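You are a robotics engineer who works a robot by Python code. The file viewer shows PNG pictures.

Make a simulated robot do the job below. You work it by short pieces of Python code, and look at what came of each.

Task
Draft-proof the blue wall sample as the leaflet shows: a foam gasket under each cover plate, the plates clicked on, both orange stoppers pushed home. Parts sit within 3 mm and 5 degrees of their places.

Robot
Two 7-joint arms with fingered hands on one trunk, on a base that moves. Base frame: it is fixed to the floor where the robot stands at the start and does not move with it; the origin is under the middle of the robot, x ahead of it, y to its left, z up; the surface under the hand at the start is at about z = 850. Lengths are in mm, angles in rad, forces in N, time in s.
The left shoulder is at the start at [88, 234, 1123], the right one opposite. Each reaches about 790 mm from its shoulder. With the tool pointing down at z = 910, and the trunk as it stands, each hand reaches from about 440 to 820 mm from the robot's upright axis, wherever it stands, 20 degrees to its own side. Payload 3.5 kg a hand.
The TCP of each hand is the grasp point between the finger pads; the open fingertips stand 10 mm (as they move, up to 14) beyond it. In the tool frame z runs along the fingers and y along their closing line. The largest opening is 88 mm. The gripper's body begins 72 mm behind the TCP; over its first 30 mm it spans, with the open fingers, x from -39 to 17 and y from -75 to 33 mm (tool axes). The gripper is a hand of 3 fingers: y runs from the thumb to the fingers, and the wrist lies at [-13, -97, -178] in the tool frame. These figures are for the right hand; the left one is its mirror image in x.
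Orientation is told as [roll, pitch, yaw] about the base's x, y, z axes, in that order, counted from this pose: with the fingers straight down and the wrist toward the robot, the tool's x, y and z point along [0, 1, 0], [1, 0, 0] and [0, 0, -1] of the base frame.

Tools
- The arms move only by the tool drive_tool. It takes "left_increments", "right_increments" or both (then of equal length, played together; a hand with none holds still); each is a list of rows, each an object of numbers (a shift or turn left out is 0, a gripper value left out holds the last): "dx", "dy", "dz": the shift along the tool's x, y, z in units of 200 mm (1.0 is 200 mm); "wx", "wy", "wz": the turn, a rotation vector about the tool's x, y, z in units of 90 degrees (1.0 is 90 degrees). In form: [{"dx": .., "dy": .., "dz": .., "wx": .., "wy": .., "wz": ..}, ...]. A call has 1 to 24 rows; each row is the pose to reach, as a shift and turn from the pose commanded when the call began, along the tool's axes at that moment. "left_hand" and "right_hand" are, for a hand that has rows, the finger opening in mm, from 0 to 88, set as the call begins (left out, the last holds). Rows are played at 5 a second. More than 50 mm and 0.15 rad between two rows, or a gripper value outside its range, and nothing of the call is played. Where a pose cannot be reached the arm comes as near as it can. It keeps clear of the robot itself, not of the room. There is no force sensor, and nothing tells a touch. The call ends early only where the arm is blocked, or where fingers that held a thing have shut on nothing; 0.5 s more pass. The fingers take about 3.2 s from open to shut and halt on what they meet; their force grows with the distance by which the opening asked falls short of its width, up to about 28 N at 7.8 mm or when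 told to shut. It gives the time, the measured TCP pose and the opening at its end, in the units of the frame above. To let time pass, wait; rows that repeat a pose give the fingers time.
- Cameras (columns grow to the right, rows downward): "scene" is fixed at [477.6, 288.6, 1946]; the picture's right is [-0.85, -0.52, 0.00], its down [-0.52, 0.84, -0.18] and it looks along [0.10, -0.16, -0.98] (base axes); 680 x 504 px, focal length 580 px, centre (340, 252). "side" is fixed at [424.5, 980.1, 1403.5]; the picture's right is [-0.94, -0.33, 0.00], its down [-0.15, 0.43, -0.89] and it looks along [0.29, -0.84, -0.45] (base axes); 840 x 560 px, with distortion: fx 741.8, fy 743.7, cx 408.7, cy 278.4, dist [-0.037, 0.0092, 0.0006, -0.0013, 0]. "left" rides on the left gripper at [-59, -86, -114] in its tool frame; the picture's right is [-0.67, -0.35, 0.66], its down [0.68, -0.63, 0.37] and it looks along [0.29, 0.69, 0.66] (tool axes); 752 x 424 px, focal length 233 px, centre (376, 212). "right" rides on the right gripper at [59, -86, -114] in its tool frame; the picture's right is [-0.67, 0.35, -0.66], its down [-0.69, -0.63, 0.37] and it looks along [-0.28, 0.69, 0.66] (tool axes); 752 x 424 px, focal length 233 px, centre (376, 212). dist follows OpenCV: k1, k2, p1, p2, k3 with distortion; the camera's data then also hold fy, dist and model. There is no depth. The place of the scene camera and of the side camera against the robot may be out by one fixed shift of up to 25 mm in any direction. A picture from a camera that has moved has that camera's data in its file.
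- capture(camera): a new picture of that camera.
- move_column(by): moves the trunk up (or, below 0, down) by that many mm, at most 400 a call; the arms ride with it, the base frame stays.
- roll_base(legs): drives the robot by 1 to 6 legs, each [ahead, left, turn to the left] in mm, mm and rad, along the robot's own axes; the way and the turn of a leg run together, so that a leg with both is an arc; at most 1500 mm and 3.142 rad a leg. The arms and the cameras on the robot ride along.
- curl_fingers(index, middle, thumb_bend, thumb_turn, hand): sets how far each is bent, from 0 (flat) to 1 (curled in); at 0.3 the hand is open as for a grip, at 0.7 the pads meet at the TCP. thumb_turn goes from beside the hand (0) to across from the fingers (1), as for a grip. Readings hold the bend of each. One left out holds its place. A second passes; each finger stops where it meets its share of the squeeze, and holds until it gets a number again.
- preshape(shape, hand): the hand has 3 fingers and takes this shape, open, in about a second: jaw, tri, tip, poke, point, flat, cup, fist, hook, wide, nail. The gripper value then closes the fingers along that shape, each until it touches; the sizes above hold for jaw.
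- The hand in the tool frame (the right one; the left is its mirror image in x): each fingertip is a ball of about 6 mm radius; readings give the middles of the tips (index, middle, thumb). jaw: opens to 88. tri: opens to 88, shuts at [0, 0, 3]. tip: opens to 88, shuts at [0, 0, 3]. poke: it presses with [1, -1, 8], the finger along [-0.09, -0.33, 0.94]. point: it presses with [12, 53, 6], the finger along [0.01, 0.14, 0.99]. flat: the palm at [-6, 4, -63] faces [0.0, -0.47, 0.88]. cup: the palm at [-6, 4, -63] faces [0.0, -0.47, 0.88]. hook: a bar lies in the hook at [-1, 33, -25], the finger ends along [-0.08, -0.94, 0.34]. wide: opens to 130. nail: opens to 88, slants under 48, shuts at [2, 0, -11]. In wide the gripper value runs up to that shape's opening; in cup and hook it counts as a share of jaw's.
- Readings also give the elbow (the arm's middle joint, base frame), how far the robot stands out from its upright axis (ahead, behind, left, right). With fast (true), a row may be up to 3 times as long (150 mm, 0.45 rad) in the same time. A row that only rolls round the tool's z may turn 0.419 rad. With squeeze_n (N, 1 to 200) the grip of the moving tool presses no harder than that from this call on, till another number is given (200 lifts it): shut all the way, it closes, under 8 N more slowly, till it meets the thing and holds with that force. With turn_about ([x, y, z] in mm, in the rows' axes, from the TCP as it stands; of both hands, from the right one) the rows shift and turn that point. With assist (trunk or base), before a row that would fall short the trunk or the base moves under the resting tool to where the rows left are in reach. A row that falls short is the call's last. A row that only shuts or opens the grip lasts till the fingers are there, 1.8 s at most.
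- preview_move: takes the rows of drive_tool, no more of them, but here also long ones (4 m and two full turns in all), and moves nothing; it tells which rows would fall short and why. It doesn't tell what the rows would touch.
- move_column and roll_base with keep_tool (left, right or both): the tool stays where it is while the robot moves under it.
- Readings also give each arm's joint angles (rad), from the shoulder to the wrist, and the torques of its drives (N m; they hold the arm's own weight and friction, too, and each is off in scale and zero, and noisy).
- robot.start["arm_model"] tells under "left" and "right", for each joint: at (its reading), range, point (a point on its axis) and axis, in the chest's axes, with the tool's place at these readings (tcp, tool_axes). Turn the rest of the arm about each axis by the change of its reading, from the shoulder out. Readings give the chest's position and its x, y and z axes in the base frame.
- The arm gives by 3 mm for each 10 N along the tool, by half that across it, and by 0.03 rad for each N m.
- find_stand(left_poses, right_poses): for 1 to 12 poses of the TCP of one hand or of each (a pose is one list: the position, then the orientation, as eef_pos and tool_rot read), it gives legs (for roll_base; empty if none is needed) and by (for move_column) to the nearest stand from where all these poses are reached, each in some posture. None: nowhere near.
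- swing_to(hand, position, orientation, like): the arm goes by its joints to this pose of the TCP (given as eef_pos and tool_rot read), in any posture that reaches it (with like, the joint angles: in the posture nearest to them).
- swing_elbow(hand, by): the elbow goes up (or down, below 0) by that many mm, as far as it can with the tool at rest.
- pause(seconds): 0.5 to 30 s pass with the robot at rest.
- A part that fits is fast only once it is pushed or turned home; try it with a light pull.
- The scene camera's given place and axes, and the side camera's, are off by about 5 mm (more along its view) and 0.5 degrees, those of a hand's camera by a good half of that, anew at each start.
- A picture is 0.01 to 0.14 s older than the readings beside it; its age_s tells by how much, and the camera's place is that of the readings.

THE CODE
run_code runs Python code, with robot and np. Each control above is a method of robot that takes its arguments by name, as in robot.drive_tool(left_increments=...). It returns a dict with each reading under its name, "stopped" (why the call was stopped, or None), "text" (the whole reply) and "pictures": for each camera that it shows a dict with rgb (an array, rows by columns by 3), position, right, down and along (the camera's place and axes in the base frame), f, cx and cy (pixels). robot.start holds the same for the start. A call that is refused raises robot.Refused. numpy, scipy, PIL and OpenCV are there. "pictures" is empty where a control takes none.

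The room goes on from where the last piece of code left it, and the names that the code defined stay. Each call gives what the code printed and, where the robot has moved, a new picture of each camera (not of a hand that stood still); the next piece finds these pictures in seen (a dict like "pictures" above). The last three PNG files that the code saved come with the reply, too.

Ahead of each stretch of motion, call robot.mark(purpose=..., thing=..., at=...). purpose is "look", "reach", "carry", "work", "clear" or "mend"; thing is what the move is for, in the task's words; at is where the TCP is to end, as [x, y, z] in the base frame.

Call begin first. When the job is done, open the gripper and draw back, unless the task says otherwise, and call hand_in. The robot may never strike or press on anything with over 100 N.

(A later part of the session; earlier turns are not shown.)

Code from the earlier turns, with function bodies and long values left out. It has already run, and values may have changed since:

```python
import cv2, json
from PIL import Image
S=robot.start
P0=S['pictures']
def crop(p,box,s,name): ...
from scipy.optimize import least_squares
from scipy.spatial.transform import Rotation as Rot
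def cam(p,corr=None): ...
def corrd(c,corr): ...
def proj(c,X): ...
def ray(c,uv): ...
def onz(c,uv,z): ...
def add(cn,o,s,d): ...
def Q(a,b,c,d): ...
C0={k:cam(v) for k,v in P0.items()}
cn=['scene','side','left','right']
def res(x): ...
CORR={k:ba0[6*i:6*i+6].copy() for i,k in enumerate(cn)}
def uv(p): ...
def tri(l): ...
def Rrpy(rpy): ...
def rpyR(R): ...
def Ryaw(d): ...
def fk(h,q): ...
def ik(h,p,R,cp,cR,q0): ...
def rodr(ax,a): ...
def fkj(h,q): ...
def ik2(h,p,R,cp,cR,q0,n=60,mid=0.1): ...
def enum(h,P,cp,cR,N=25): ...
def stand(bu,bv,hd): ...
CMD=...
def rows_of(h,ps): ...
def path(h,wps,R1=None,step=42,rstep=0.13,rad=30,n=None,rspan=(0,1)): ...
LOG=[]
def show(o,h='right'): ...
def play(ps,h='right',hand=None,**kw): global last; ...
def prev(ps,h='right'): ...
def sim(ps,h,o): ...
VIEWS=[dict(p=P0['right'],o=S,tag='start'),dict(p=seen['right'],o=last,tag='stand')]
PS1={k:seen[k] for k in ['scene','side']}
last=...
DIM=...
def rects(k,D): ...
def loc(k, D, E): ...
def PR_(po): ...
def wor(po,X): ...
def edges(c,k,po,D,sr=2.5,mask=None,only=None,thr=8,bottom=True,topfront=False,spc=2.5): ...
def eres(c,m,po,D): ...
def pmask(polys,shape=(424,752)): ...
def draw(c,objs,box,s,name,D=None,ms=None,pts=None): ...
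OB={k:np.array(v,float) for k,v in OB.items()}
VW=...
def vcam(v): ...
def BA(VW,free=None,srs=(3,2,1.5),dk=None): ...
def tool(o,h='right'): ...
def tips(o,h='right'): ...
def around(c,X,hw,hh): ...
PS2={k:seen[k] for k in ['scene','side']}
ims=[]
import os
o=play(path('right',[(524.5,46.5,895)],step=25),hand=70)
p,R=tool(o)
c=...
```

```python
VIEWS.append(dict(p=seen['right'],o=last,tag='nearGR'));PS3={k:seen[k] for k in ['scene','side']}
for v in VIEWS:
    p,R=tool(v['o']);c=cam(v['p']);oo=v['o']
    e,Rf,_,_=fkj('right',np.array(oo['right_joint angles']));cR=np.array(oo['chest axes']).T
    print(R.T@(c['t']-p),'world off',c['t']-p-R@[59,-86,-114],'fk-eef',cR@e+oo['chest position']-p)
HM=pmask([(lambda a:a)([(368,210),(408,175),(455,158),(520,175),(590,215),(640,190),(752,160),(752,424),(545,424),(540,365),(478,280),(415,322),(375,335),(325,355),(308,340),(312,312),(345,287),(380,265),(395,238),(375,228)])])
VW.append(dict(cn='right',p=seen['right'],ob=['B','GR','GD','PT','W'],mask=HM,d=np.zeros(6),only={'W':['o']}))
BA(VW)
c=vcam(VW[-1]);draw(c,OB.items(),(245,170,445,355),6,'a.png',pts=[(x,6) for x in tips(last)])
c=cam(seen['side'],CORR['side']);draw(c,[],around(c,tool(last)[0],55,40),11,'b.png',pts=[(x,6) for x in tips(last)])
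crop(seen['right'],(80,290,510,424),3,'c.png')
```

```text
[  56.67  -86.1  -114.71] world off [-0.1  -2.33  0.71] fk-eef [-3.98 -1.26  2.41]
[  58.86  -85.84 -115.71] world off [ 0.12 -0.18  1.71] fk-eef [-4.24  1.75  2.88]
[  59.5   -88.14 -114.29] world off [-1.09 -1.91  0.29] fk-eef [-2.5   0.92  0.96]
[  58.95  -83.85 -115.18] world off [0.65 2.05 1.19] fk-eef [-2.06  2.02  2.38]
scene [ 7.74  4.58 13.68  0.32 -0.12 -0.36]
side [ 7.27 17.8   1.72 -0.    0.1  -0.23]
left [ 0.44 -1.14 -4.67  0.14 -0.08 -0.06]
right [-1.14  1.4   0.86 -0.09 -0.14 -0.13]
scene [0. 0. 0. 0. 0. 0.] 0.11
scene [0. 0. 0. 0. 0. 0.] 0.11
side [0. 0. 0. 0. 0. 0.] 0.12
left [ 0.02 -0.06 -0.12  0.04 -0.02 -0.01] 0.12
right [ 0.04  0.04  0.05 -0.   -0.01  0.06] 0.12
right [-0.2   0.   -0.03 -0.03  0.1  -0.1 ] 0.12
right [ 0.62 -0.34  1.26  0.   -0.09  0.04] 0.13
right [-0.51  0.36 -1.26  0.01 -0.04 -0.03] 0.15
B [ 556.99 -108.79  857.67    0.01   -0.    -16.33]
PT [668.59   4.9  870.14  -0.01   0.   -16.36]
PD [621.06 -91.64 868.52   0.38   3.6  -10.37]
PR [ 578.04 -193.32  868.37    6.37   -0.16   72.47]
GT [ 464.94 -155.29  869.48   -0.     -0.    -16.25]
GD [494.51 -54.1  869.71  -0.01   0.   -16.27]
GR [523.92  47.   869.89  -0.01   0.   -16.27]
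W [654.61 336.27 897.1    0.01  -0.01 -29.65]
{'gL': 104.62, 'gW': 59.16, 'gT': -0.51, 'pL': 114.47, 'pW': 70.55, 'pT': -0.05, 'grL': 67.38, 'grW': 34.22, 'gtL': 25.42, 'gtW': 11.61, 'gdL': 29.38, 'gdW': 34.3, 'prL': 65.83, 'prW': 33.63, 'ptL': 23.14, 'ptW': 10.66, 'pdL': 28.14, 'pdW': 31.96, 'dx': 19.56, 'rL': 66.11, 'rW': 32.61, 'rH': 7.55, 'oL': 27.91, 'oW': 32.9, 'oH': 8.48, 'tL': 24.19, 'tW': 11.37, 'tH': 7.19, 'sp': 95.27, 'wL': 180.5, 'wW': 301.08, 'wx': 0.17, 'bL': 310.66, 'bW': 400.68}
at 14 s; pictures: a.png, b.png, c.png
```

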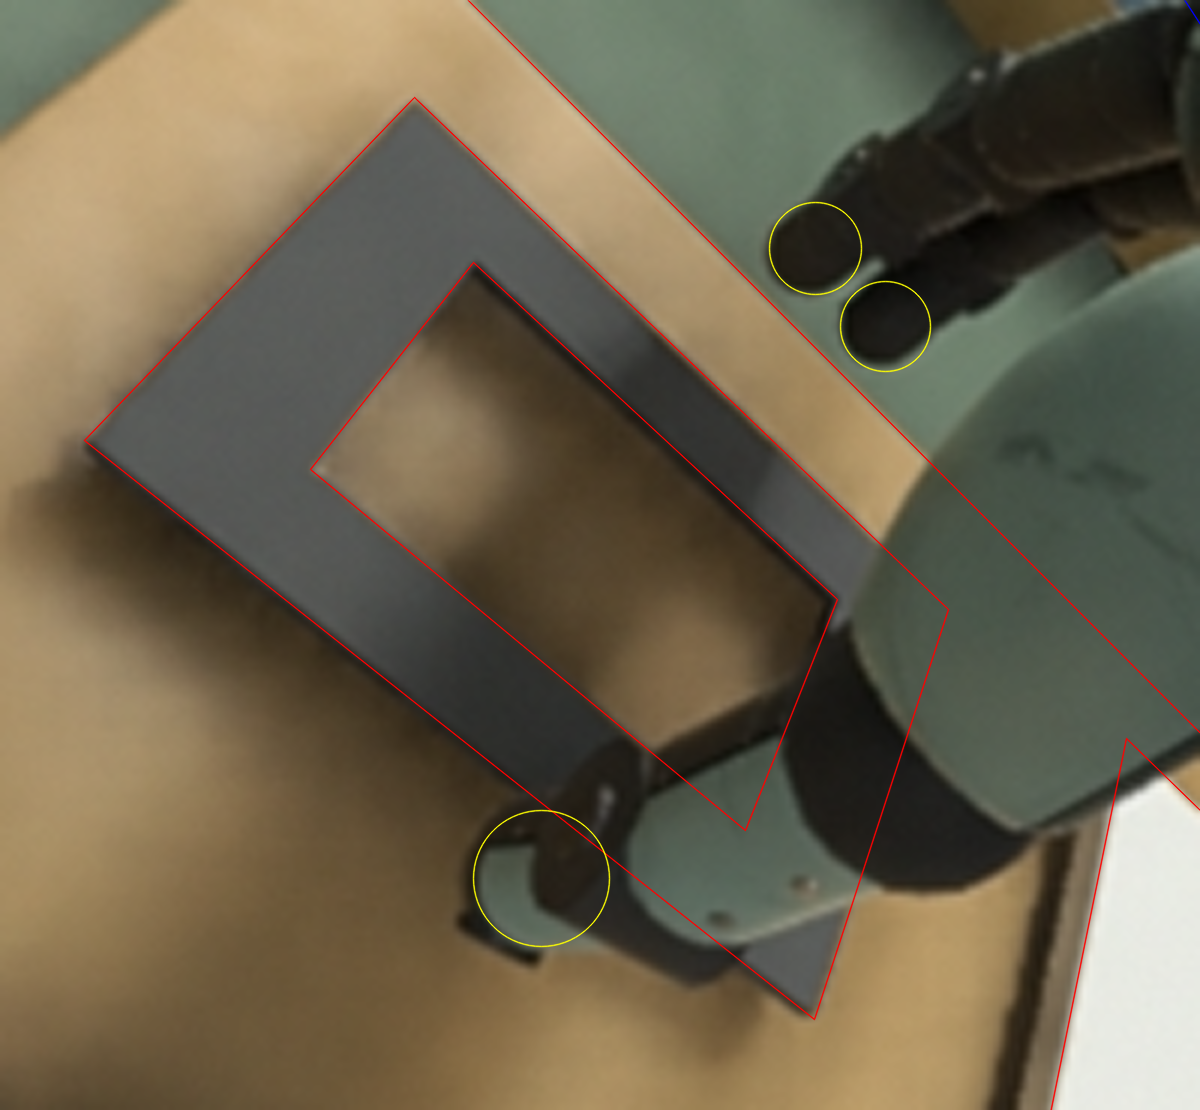

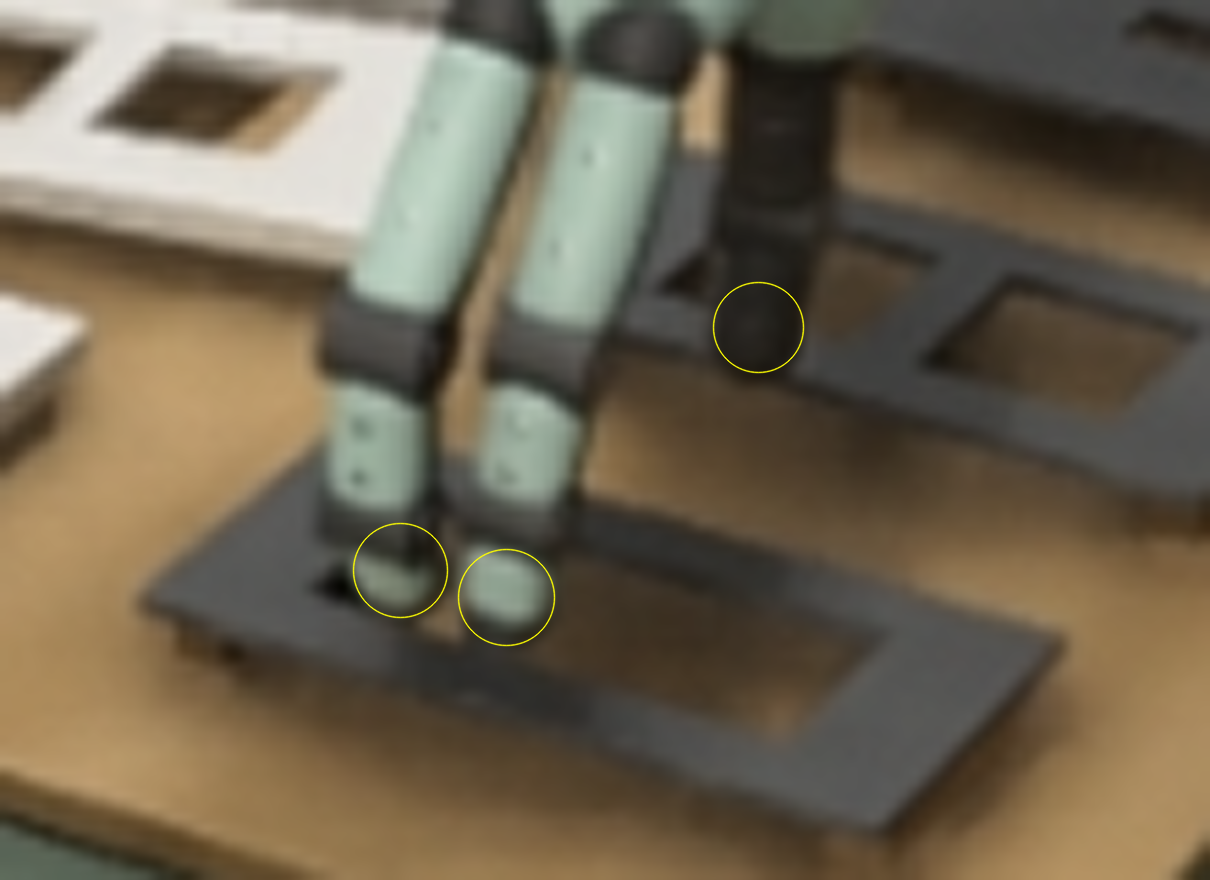

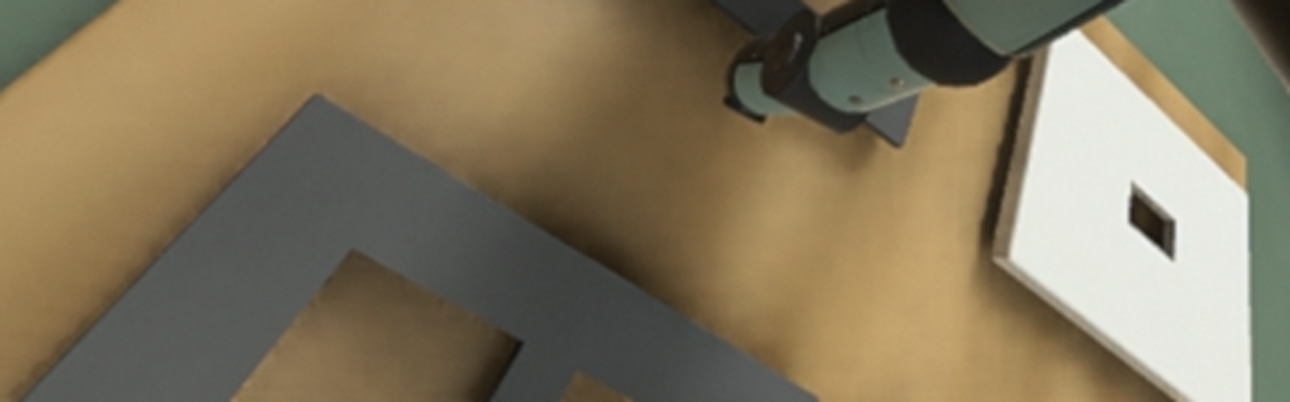

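```python
Rs=[cam(v['p'])['R']@tool(v['o'])[1] for v in VIEWS];RCT=Rot.from_matrix(Rs).mean().as_matrix();TCT=np.array([59,-86,-114.5])
def fused(p,o,cmd=None):
    c=cam(p);pe,Re=tool(o);Rc=c['R'].T@RCT
    R=Rot.from_matrix([Re,Rc]+([cmd[1]] if cmd else [])).mean().as_matrix()
    pc=c['t']-R@TCT
    pt=(.5*pe+.2*pc+.3*cmd[0]) if cmd else .7*pe+.3*pc
    q=dict(p);M=RCT@R.T;q.update(position=pt+R@TCT,right=M[0],down=M[1],along=M[2]);return q
def HE(): # camera in tool frame
    return corrd(dict(R=RCT,t=TCT,f=232.6,fy=232.6,cx=376.,cy=212.,dist=None),CORR['right'])
def toolof(c):
    h=HE();R=c['R'].T@h['R'];return c['t']-R@h['t'],R
cm=[None,None,(np.array([526,48,975.]),Ryaw(73.8)),CMD['right']]
for v,w,m in zip(VW[4:],VIEWS,cm): v['p']=fused(w['p'],w['o'],m);v['o']=w['o'];v['cmd']=m;v['d']=np.zeros(6)
c=cam(seen['side'],CORR['side']);b=around(c,tool(last)[0],55,40);print(b)
def gam(im,g=.55): return (255*(im/255.)**g).astype(np.uint8)
crop(gam(VIEWS[3]['p']['rgb']),(365,195,415,240),20,'a.png')
crop(gam(VIEWS[2]['p']['rgb']),(370,185,420,230),20,'b.png')
crop(gam(VIEWS[3]['p']['rgb']),(310,290,360,340),20,'c.png')
```

```text
(499, 255, 609, 335)
at 14 s; pictures: a.png, b.png, c.png
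```

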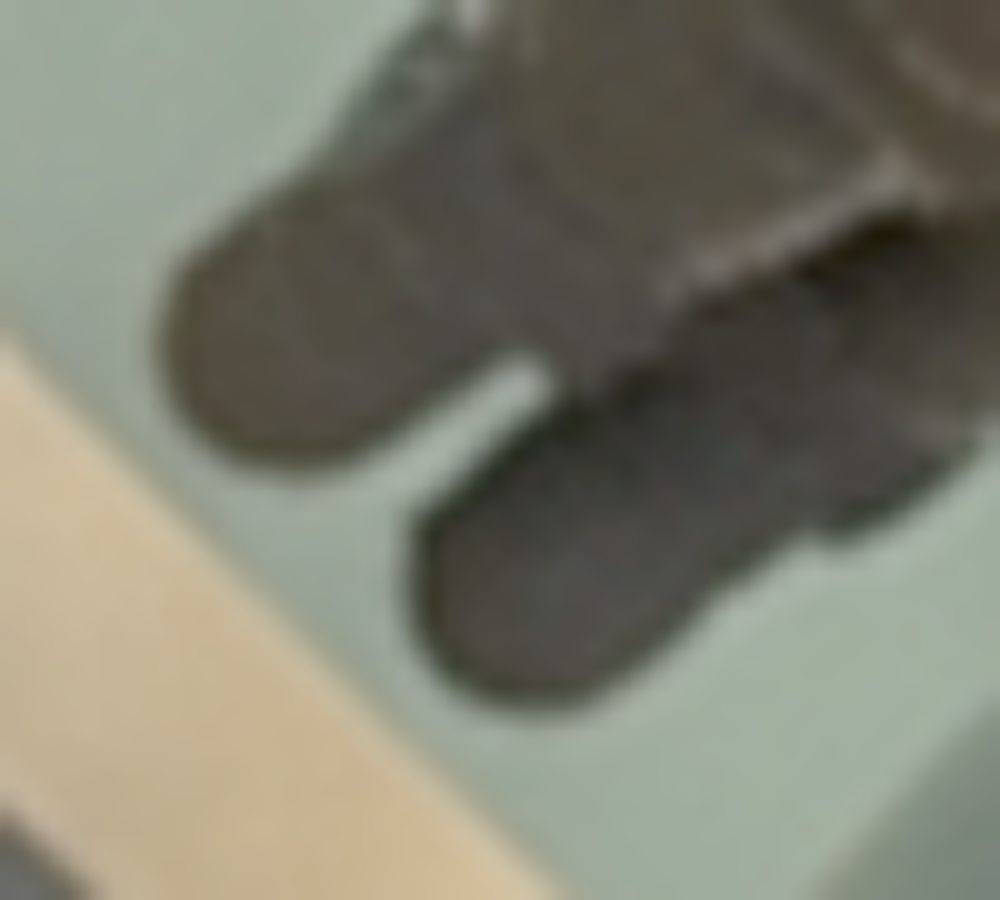

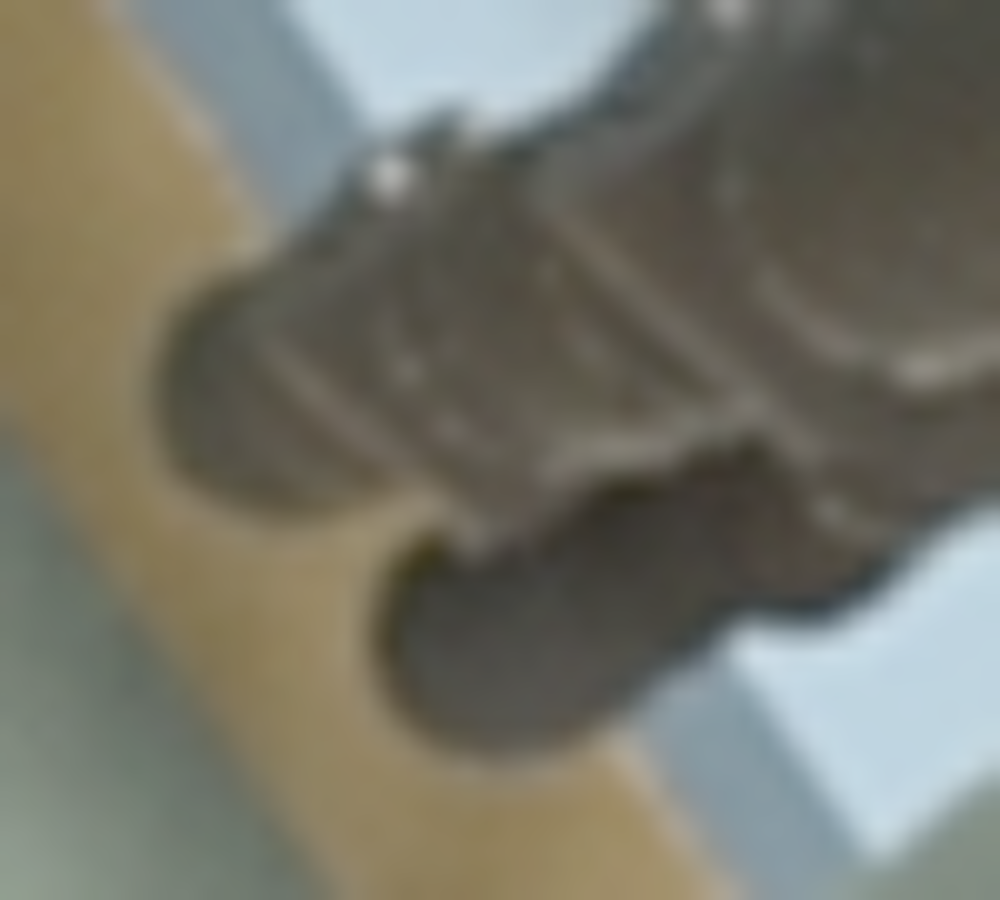

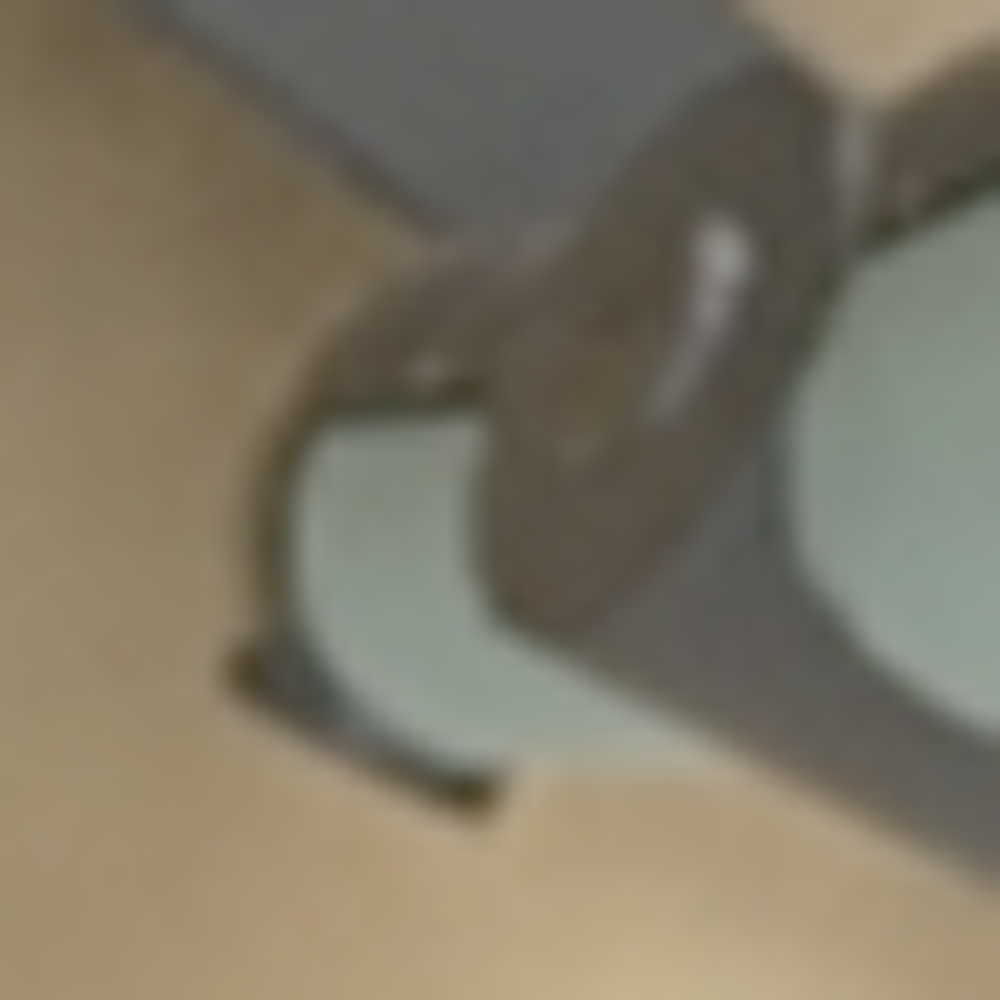

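```python
TIPOBS=[(np.array(VIEWS[3]['o']['right_fingertips']),np.array([(379.85,211.75),(392.1,223.9),(334.5,315.5)])),(np.array(VIEWS[2]['o']['right_fingertips']),np.array([(384.25,204.5),(395.15,216.75),(327.6,332.1)]))]
SIDEOBS=[(VW[5],np.array([(230,188),(272,173),(985,285)])/10+(508,97)),(VW[6],np.array([(476,373),(366,360),(753,113)])/10+(498,221))]
def BA(VW,srs=(3,1.5),dk=None,quiet=False):
    ks=[k for k in OB if any(k in v['ob'] for v in VW)];dk=list(DIM) if dk is None else dk;hv=[v for v in VW if v['cn'] in('left','right')];D0=dict(DIM)
    for v in VW:v['c0']=cam(v['p'])
    for sr in srs:
        for v in VW:
            if sr or 'm' not in v:
                c=vcam(v);v['m']=[m for m in [edges(c,k,OB[k],DIM,sr or 3,v['mask'],only=v.get('only',{}).get(k)) for k in v['ob']] if m]
        def un(x):
            i=0
            for k in cn:CORR[k]=x[i:i+6].copy();i+=6
            for v in hv:v['d']=x[i:i+6].copy();i+=6
            for k in ks:OB[k]=x[i:i+6].copy();i+=6
            for k in dk:DIM[k]=x[i];i+=1
        def f(x):
            un(x);r=[]
            for v in VW:
                c=v['c']=corrd(corrd(v['c0'],CORR[v['cn']]),v['d'])
                for m in v['m']:
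                    e=eres(c,m,OB[m['k']],DIM)/.3;r.append(np.sign(e)*np.sqrt(np.log1p(e*e))*.4)
            sh=[C0[k]['R'].T@CORR[k][:3] for k in('scene','side')]
            r+=[(sh[0]-sh[1])/7,(sh[0]+sh[1])/30,CORR['scene'][3:]/.4,CORR['side'][3:]/.4]+[CORR[k]/[1.8,1.8,2.5,.2,.2,.2] for k in('left','right')]+[v['d']/[.6,.6,.6,.12,.12,.12] for v in hv]
            r+=[OB[k][3:5]/.03 for k in ks if k in('B','W','PT','GT','GD','GR','S1','S2')]+[np.array([(DIM[k]-D0[k])/2 for k in dk])]
            h=HE();r+=[((proj(h,a)-b)/np.array([.8,.8,1.5])[:,None]).ravel() for a,b in TIPOBS]
            cs=corrd(C0['side'],CORR['side'])
            for v,b in SIDEOBS:
                p,R=toolof(v['c']);r.append((proj(cs,np.array(v['o']['right_fingertips'])@R.T+p)-b).ravel()/.6)
            return np.concatenate(r)
        x0=np.concatenate([CORR[k] for k in cn]+[v['d'] for v in hv]+[OB[k] for k in ks]+[[DIM[k] for k in dk]])
        s=least_squares(f,x0,max_nfev=25,x_scale='jac');un(s.x)
    for k in cn:print(k,CORR[k])
    for v in VW:
        if v['cn']=='right':
            p,R=toolof(vcam(v));print(v['d'],np.median(abs(np.concatenate([eres(vcam(v),m,OB[m['k']],DIM) for m in v['m']]))).round(2),'tool',p,np.degrees(rpyR(R)),'-eef',p-tool(v['o'])[0],'-cmd',p-v['cmd'][0] if v['cmd'] else None)
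    for k in ks:print(k,OB[k])
    print([(proj(HE(),a)-b).ravel() for a,b in TIPOBS])
    print({k:round(float(DIM[k]),2) for k in dk})
BA(VW,srs=(0,3,1.5))
```

```text
scene [ 6.79  5.75 16.1   0.26 -0.15 -0.36]
side [ 7.64 18.07  4.16 -0.04  0.11 -0.26]
left [ 0.04 -0.98 -3.83  0.13 -0.09 -0.04]
right [-0.26  0.62  1.29 -0.04 -0.12 -0.11]
[-0.    0.26  0.21 -0.   -0.    0.02] 0.12 tool [ 422.66 -199.63 1147.83] [0.03 0.05 0.09] -eef [-0.04 -0.93 -0.17] -cmd None
[-0.49 -0.41 -0.34 -0.03  0.07 -0.07] 0.13 tool [ 526.71   55.74 1147.82] [  0.18   0.11 -15.02] -eef [0.11 0.84 0.32] -cmd None
[-0.06  0.45  0.41 -0.   -0.05  0.06] 0.12 tool [526.5   47.85 974.52] [-0.19  0.01 73.71] -eef [ 0.1  -0.55 -0.38] -cmd [ 0.5  -0.15 -0.48]
[ 0.08 -0.14 -0.58  0.01 -0.03 -0.05] 0.15 tool [524.39  45.7  895.16] [ 0.02 -0.04 73.7 ] -eef [-0.11  0.6   0.86] -cmd [-0.11 -0.8   0.16]
B [ 557.25 -107.89  858.42    0.01    0.    -16.33]
PT [668.53   5.59 870.94  -0.01   0.   -16.36]
PD [621.17 -90.71 869.31   0.34   3.62 -10.38]
PR [ 578.3  -192.2   869.11    6.3    -0.14   72.48]
GT [ 465.49 -154.26  870.19   -0.     -0.    -16.27]
GD [494.97 -53.3  870.43  -0.     0.   -16.27]
GR [524.29  47.58 870.62  -0.01   0.   -16.28]
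W [654.54 336.   897.73   0.    -0.01 -29.65]
[array([ 0.8 , -0.7 ,  0.21,  0.11,  0.12,  0.77]), array([-0.37,  0.18,  0.37,  0.77,  1.84, -3.03])]
{'gL': 104.39, 'gW': 59.02, 'gT': -0.52, 'pL': 114.17, 'pW': 70.34, 'pT': -0.08, 'grL': 67.21, 'grW': 34.12, 'gtL': 25.43, 'gtW': 11.58, 'gdL': 29.31, 'gdW': 34.19, 'prL': 65.66, 'prW': 33.53, 'ptL': 22.94, 'ptW': 10.65, 'pdL': 28.05, 'pdW': 31.84, 'dx': 19.52, 'rL': 65.83, 'rW': 32.55, 'rH': 7.65, 'oL': 27.82, 'oW': 32.79, 'oH': 8.48, 'tL': 24.08, 'tW': 11.33, 'tH': 7.23, 'sp': 94.98, 'wL': 180.01, 'wW': 300.06, 'wx': 0.18, 'bL': 309.97, 'bW': 399.87}
at 14 s; pictures: none, as the robot has not moved
```

```python
robot.mark(purpose='reach',thing='foam gasket for the rocker switch',at=[524.4,48.1,872.4])
o=play(path('right',[(524.4,48.1,872.4)],Ryaw(73.7),step=12))
def grip(w,n=1,**kw): return play([CMD['right']]*n,hand=w,**kw)
o=grip(0,squeeze_n=6)
```

```text
t 15.1 stopped None | pos [524.6, 48.0, 871.9] rot [ 0.   -0.06 73.74] w 69.0 tips [[5.0, 41.0, 2.6], [-9.6, 41.0, 3.3], [0.6, -42.8, 1.4]]
   cmd [524.4  48.1 872.4] [ 0.   0.  73.7] q [0.988, 1.391, -0.908, 2.033, 2.243, -1.148, -0.545] tq [9.58, 7.2, 6.13, 1.03, 0.27, 0.24, 0.07] elbow [259.9, -183.5, 1087.7]
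t 16.4 stopped None | pos [524.6, 47.9, 872.2] rot [ 0.   -0.06 73.74] w 54.3 tips [[4.3, 34.5, 3.1], [-9.0, 33.8, 3.2], [0.6, -34.0, 1.6]]
   cmd [524.4  48.1 872.4] [ 0.   0.  73.7] q [0.99, 1.393, -0.908, 2.033, 2.241, -1.148, -0.543] tq [9.35, 6.82, 6.1, 0.84, 0.34, 0.21, 0.04] elbow [256.9, -184.7, 1088.2]
at 16 s; pictures: scene, right, side
```

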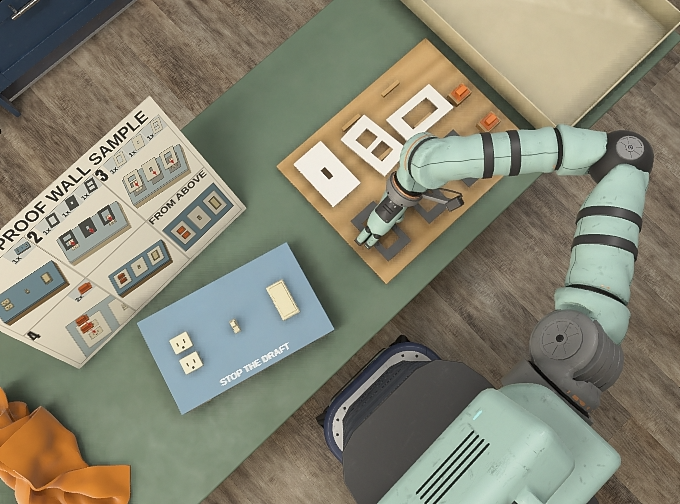

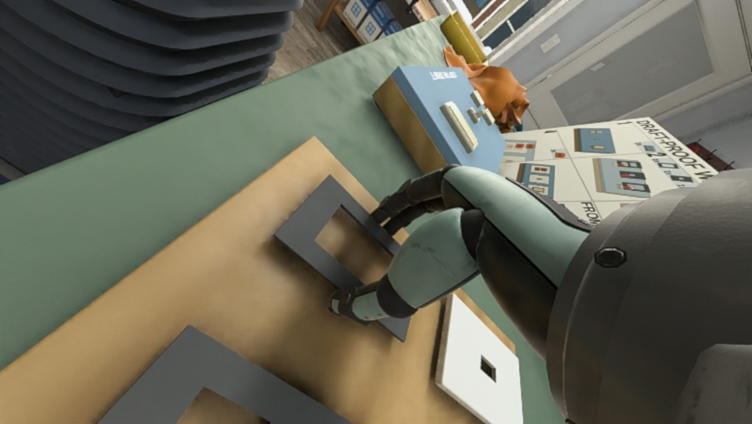

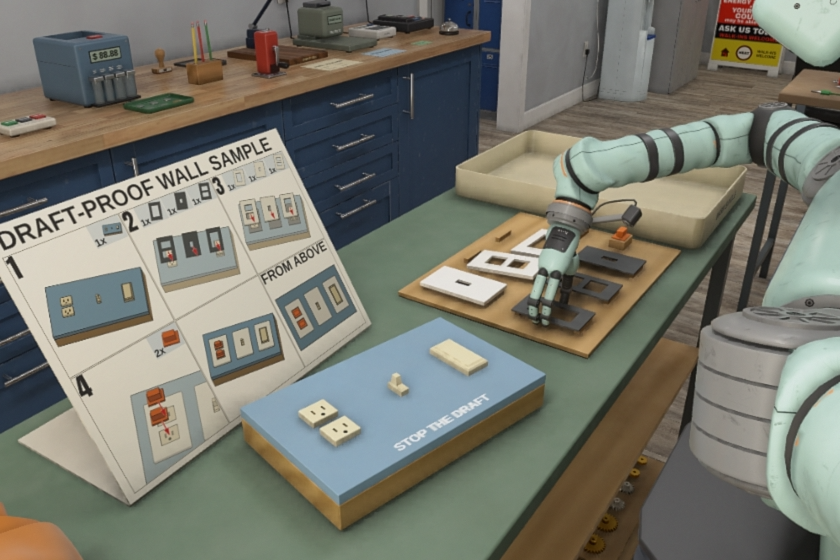

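```python
HM=pmask([[(366,214),(385,195),(408,175),(455,158),(520,175),(590,215),(640,190),(752,160),(752,424),(545,424),(540,365),(478,280),(415,320),(365,329),(325,318),(324,300),(335,285),(360,281),(380,276),(385,260),(398,240),(384,238)]])
def rob(e,s=.3): e=e/s;return np.sign(e)*np.sqrt(np.log1p(e*e))*.4
def newview(ob,only=None,mask=None,p=None):
    return dict(cn='right',p=fused(p or seen['right'],last,CMD['right']),o=last,cmd=CMD['right'],ob=ob,mask=HM if mask is None else mask,d=np.zeros(6),only=only or {})
def objmask(c,k,po,grow=3,D=None):
    D=D or DIM;m=np.zeros(c['rgb'].shape[:2],np.uint8)
    for r in rects(k,D):
        if r[7]:continue
        P=np.array([[r[1]+a*r[3]/2,r[2]+b*r[4]/2,z] for a in(-1,1) for b in(-1,1) for z in (r[5],{'G':-2,'P':-6}.get(k[0],r[6]))])
        cv2.fillConvexPoly(m,cv2.convexHull(proj(c,wor(po,P)).astype(np.int32)),1)
    return cv2.dilate(m,np.ones((2*grow+1,2*grow+1),np.uint8))>0
def handmask(c,o):
    p,R=tool(o);T=np.array(o['right_fingertips']);m=np.zeros(c['rgb'].shape[:2],np.uint8)
    segs=[(T[0],T[0]+[3,16,-25],9),(T[0]+[3,16,-25],[10,25,-65],10),(T[1],T[1]+[-3,18,-25],9),(T[1]+[-3,18,-25],[-14,25,-65],10),(T[2],[0,-40,-30],10),([0,-40,-30],[0,-30,-70],14),([-3,15,-75],[-8,-50,-110],30),([-8,-50,-110],[-13,-97,-178],45)]
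    for a,b,r in segs:
        A,B=R@np.array(a,float)+p,R@np.array(b,float)+p
        cv2.line(m,tuple(proj(c,A).astype(int).tolist()),tuple(proj(c,B).astype(int).tolist()),1,int(2*r*c['f']/np.linalg.norm(A-c['t']))+2)
    return m>0
def fitcam(v,srs=(4,2,1.5),sg=(.7,.15)):
    c0=cam(v['p'],CORR[v['cn']])
    for sr in srs:
        c=vcam(v);v['m']=[m for m in [edges(c,k,OB[k],DIM,sr,v['mask'],only=v['only'].get(k)) for k in v['ob']] if m]
        v['d']=least_squares(lambda d:np.concatenate([rob(eres(corrd(c0,d),m,OB[m['k']],DIM)) for m in v['m']]+[d/np.repeat(sg,3)]),v['d']).x
    p,R=toolof(vcam(v));print('cam d',v['d'],'res',np.median(abs(np.concatenate([eres(vcam(v),m,OB[m['k']],DIM) for m in v['m']]))).round(2),'tool',p,np.degrees(rpyR(R)),'-cmd',p-v['cmd'][0])
    return vcam(v)
def fitpose(cs,k,po,srs=(5,3,2,1.5),sg=(4,4,4,4,4,4),only=None,thr=5):
    po0=np.array(po,float);po=po0.copy()
    for sr in srs:
        ms=[(c,edges(c,k,po,DIM,sr if c['f']<300 else min(sr,3),mk,only=only,thr=thr)) for c,mk in cs];ms=[x for x in ms if x[1]]
        s=least_squares(lambda x:np.concatenate([rob(eres(c,m,x,DIM),.3 if sr<3 else .8) for c,m in ms]+[(x-po0)/sg]),po);po=s.x
    print(k,po,'sd',np.sqrt(np.diag(np.linalg.inv(s.jac.T@s.jac))),[(len(m['q']),float(np.median(abs(eres(c,m,po,DIM))).round(2))) for c,m in ms])
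    return po,[m for c,m in ms]
def pose6(p,R): return np.r_[p,Rot.from_matrix(R).as_euler('xyz',degrees=True)]
def inhand(po,tl): return tl[1].T@(po[:3]-tl[0]),tl[1].T@PR_(po)
def fromhand(ih,tl): return pose6(tl[0]+tl[1]@ih[0],tl[1]@ih[1])
def toolfor(ih,po):
    R=PR_(po)@ih[1].T;return po[:3]-R@ih[0],R
def target(k,z):
    xy={'R':(0,-95),'T':(0,0),'D':(0,95),'1':(19.5,95),'2':(-19.5,95)}[k]
    return np.r_[wor(OB['W'],[*xy,z]),0,0,OB['W'][5]]
v=newview(['B','GD','PT','W'],{'W':['o']});c=fitcam(v);cs=cam(seen['side'],CORR['side'])
po,ms=fitpose([(c,HM),(cs,handmask(cs,last))],'GR',OB['GR'])
IH=inhand(po,toolof(c));print(IH[0])
draw(c,[('GR',po)],(255,165,455,350),6,'a.png',ms=ms[:1],pts=[(toolof(c)[0]+toolof(c)[1]@x,5.5) for x in np.array(last['right_fingertips'])])
tp,tR=toolfor(IH,target('R',22));print(tp,np.degrees(rpyR(tR)))
p0=CMD['right'][0]
ps=path('right',[(p0[0],p0[1],945),(tp[0],tp[1],945),tp],tR,rad=35,step=35,rspan=(.2,.85));print(len(ps));prev(ps)
```

```text
cam d [ 0.03 -0.21 -0.48 -0.   -0.02 -0.06] res 0.14 tool [524.11  47.99 873.01] [ 0.01 -0.06 73.67] -cmd [-0.29 -0.11  0.61]
GR [524.46  48.17 870.84  -0.3    0.19 -16.36] sd [0.1  0.12 0.16 0.23 0.21 0.19] [(141, 0.12), (55, 0.25)]
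[-0.28  0.27  2.17]
[607.15 253.33 921.89] [-0.17 -0.37 60.38]
12
every row is in reach
right fingertips at the last pose, as now bent (base frame): [[620.0, 285.0, 919.0], [632.0, 278.0, 919.0], [590.0, 224.0, 920.0]]
at 16 s; pictures: scene, side, a.png
```

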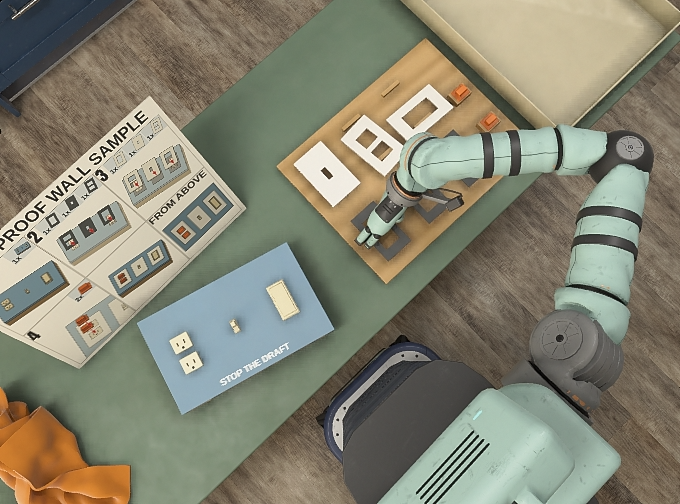

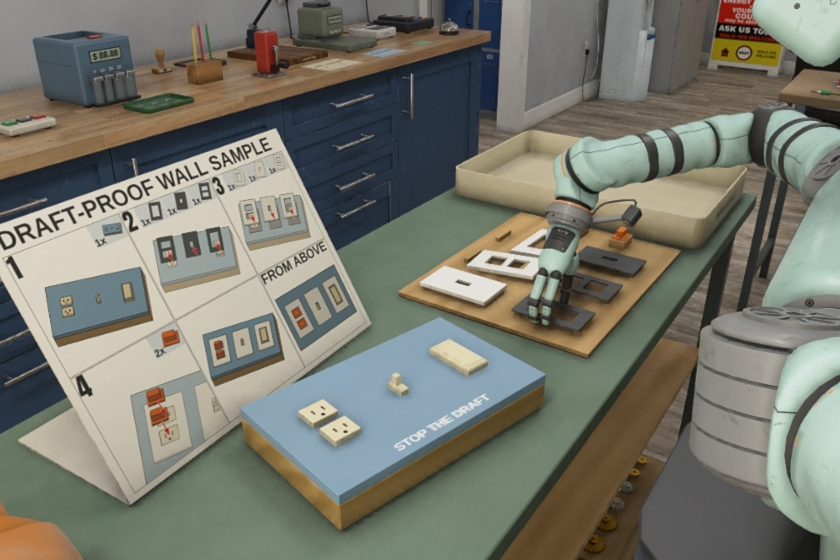

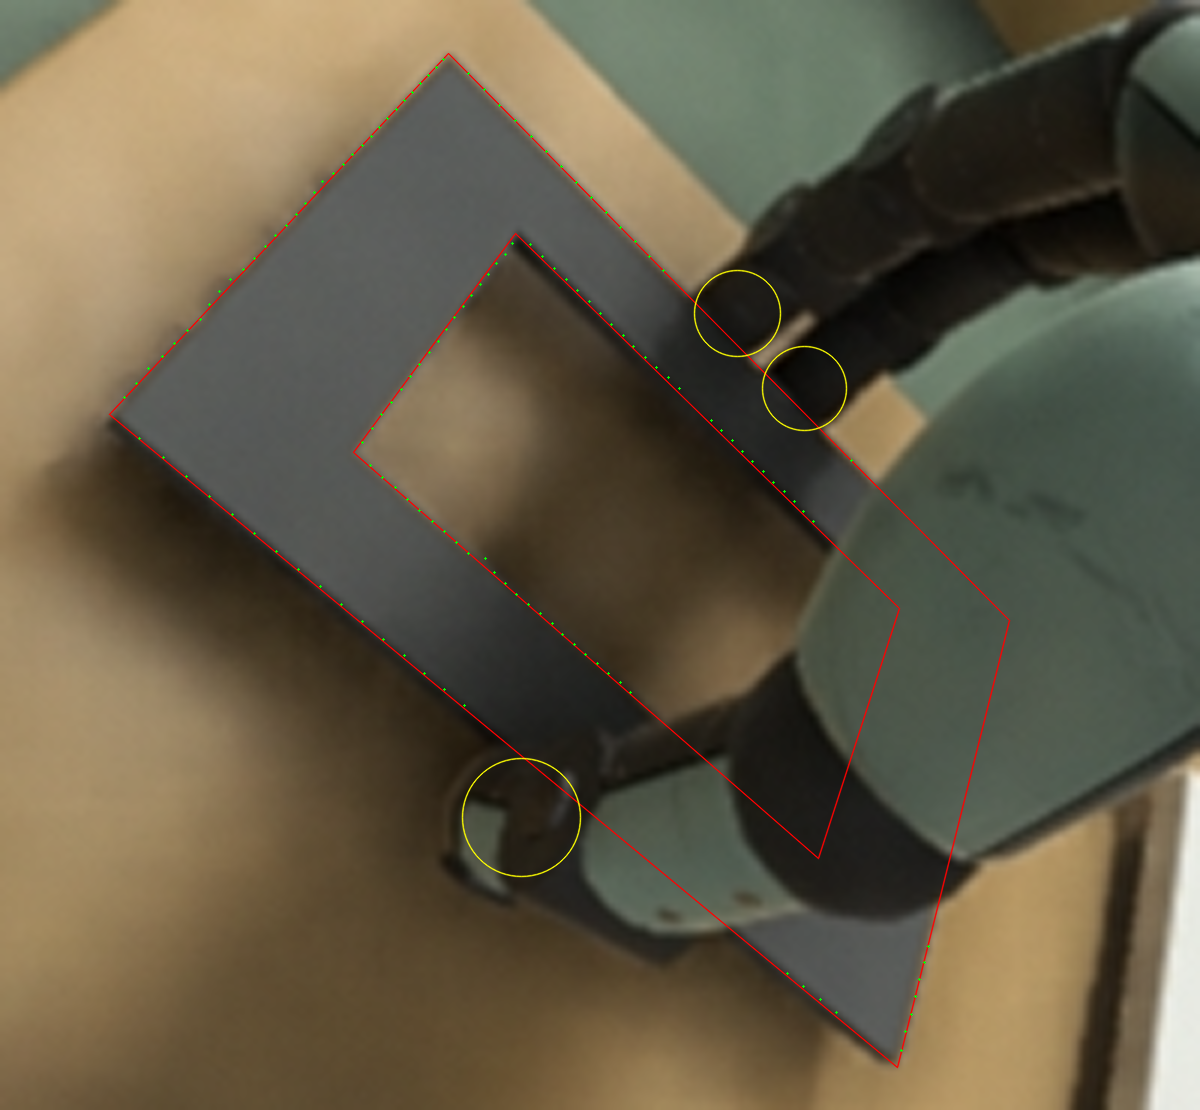

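```python
VW.append(v)
tR=Ryaw(60.4)
ps=path('right',[(p0[0],p0[1],945),(tp[0],tp[1],945),tp],tR,rad=35,step=35,rspan=(.2,.85))
robot.mark(purpose='carry',thing='foam gasket for the rocker switch',at=[607,253,907])
o=play(ps)
```

```text
t 19.1 stopped None | pos [608.2, 253.0, 921.7] rot [ 0.23  0.06 60.33] w 54.3 tips [[5.1, 33.1, 3.3], [-9.0, 33.8, 3.2], [0.6, -34.0, 1.6]]
   cmd [607.15 253.33 921.89] [ 0.   0.  60.4] q [1.461, 0.829, -1.134, 1.953, 1.735, -1.161, 0.429] tq [12.62, 3.33, 6.62, 1.09, 0.04, 0.32, 0.05] elbow [425.0, -83.7, 1082.6]
at 19 s; pictures: scene, right, side
```

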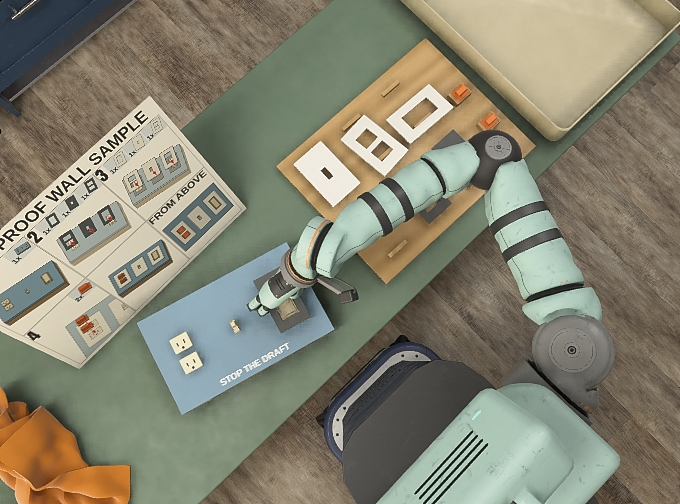

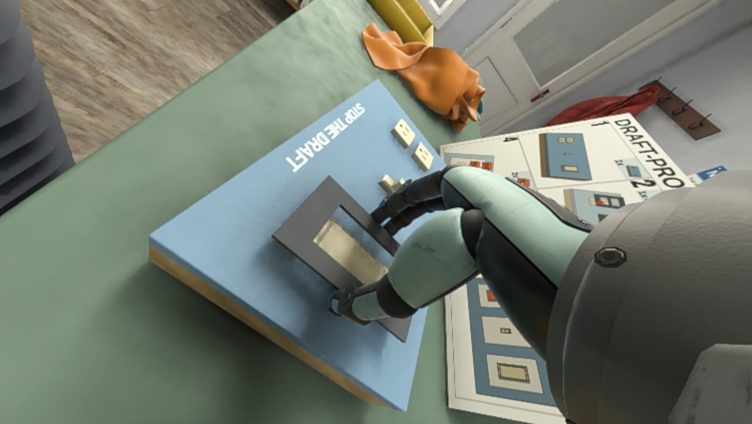

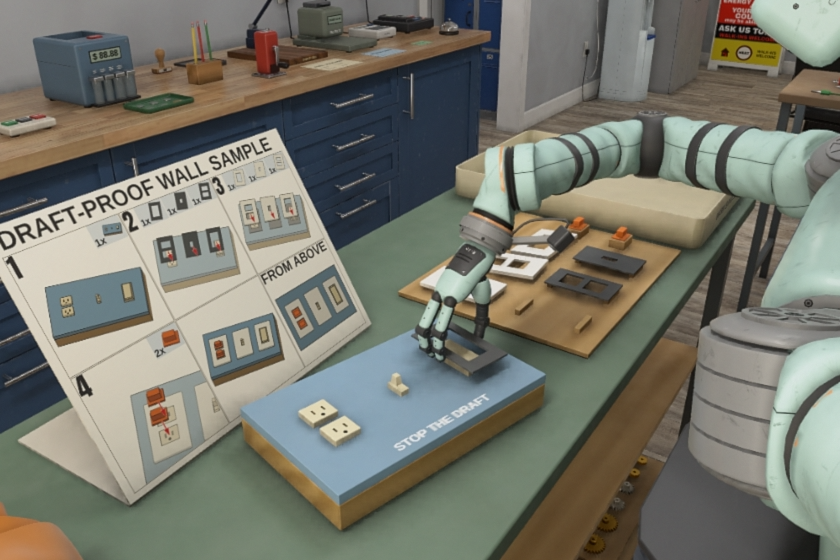

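```python
def over(k,tk,extra=(),wonly=None,box=(140,70,460,424),occl=()):
    global IH,v,c,cs,po,ERR
    v=newview(['W']+list(extra),{'W':wonly} if wonly else None);c=vcam(v)
    g=fromhand(IH,toolof(c));v['mask']=HM|objmask(c,k,g,5)
    for kk,pp in occl:v['mask']=v['mask']|objmask(c,kk,pp,3)
    c=fitcam(v);cs=cam(seen['side'],CORR['side']);cc=cam(seen['scene'],CORR['scene'])
    g=fromhand(IH,toolof(c))
    p1,_=fitpose([(c,HM)],k,g)
    po,ms=fitpose([(c,HM),(cs,handmask(cs,last)),(cc,handmask(cc,last))],k,p1,srs=(2,1.5,1.5))
    tl=toolof(c);IH=inhand(po,tl);T=target(tk,0)
    print('in hand',IH[0],'rel target',PR_(T).T@(po[:3]-T[:3]),po[3:]-T[3:])
    ERR=(tl[0]-CMD['right'][0],tl[1]@CMD['right'][1].T)
    draw(c,[(k,po),('W',OB['W'])],box,3,'a.png',ms=ms[:1]+v['m'])
    draw(cs,[(k,po),('W',OB['W'])],around(cs,po[:3],70,45),7,'b.png',ms=ms[1:2])
over('GR','R')
```

```text
cam d [ 0.18 -0.63 -0.04  0.01 -0.   -0.05] res 0.12 tool [607.44 253.79 922.37] [ 0.14  0.02 60.31] -cmd [0.29 0.46 0.48]
GR [607.61 253.37 919.    -3.11  -1.09 -30.07] sd [0.26 0.3  0.45 0.37 0.47 0.24] [(125, 0.12)]
GR [607.71 253.48 918.87  -3.03  -0.95 -29.91] sd [0.1  0.12 0.16 0.28 0.25 0.21] [(120, 0.14), (50, 0.36), (47, 0.13)]
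in hand [-0.4  -0.14  3.49] rel target [ 0.12  0.11 21.15] [-3.03 -0.95 -0.26]
at 19 s; pictures: a.png, b.png
```

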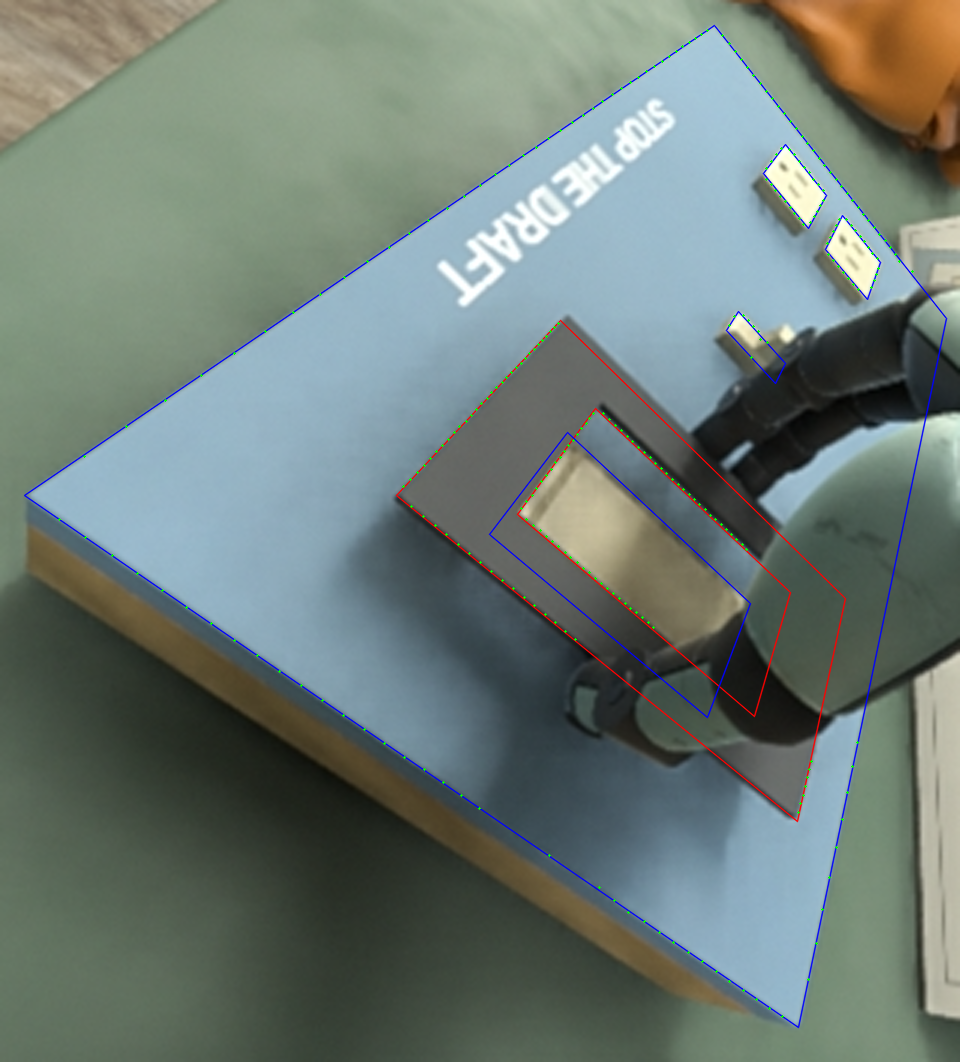

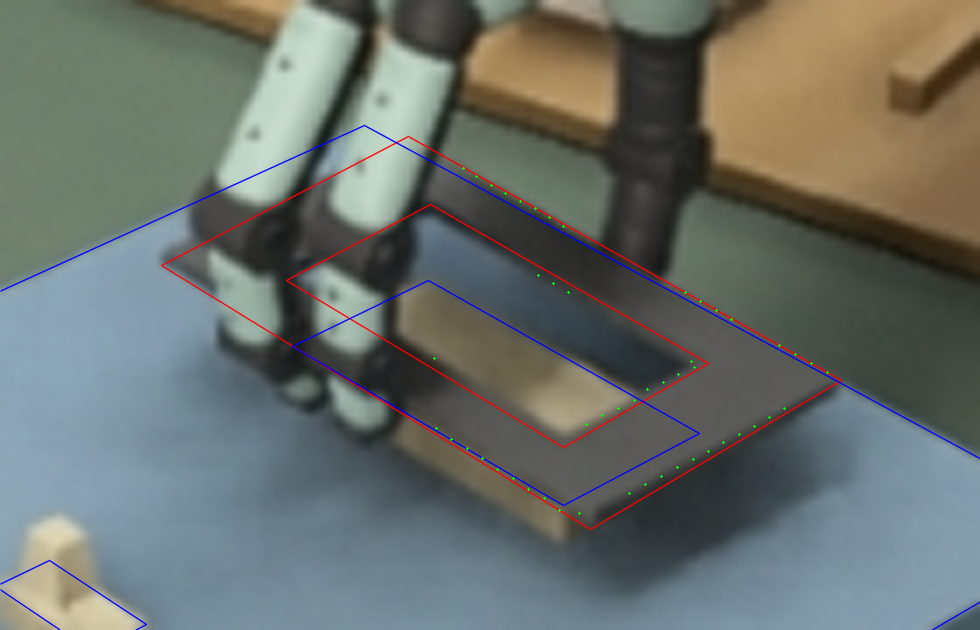

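```python
DIM0=dict(DIM)
DIM.update(gT=2.0,gL=104,gW=59,grL=67.6,grW=34.6)
g=fromhand((np.array([-.28,.27,2.2]),Ryaw(60.4).T@PR_(target('R',0))),toolof(c))
vs=[(c,HM),(cs,handmask(cs,last)),(cam(seen['scene'],CORR['scene']),None)];vs[2]=(vs[2][0],handmask(vs[2][0],last))
po,ms=fitpose(vs,'GR',g)
dk=['gL','gW','gT','grL','grW']
def f(x):
    D=dict(DIM);D.update(zip(dk,x[6:]));return np.concatenate([rob(eres(a[0],m,x[:6],D)) for a,m in zip(vs,ms)])
s=least_squares(f,np.r_[po,[DIM[k] for k in dk]]);print(s.x,np.sqrt(np.diag(np.linalg.inv(s.jac.T@s.jac))))
DIM.update(zip(dk,s.x[6:]));IH=inhand(s.x[:6],toolof(c))
over('GR','R')
```

```text
GR [607.69 253.75 920.28  -0.68  -0.67 -29.96] sd [0.09 0.09 0.14 0.27 0.25 0.17] [(138, 0.14), (76, 0.4), (48, 0.13)]
[607.65 253.68 920.52   0.04  -0.91 -29.93 104.13  58.46   2.48  67.42  34.29] [0.18 0.13 0.26 0.33 0.3  0.17 0.4  0.48 0.49 0.45 0.46]
cam d [ 0.18 -0.63 -0.04  0.01 -0.   -0.05] res 0.12 tool [607.44 253.79 922.37] [ 0.14  0.02 60.31] -cmd [0.29 0.46 0.48]
GR [607.68 253.74 920.44   0.15  -1.09 -29.98] sd [0.17 0.18 0.3  0.35 0.37 0.22] [(129, 0.05)]
GR [607.66 253.7  920.51   0.06  -0.91 -29.91] sd [0.08 0.08 0.11 0.25 0.21 0.15] [(129, 0.01), (65, 0.12), (47, 0.12)]
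in hand [-0.24  0.02  1.86] rel target [-0.03  0.28 22.79] [ 0.06 -0.91 -0.26]
at 19 s; pictures: a.png, b.png
```

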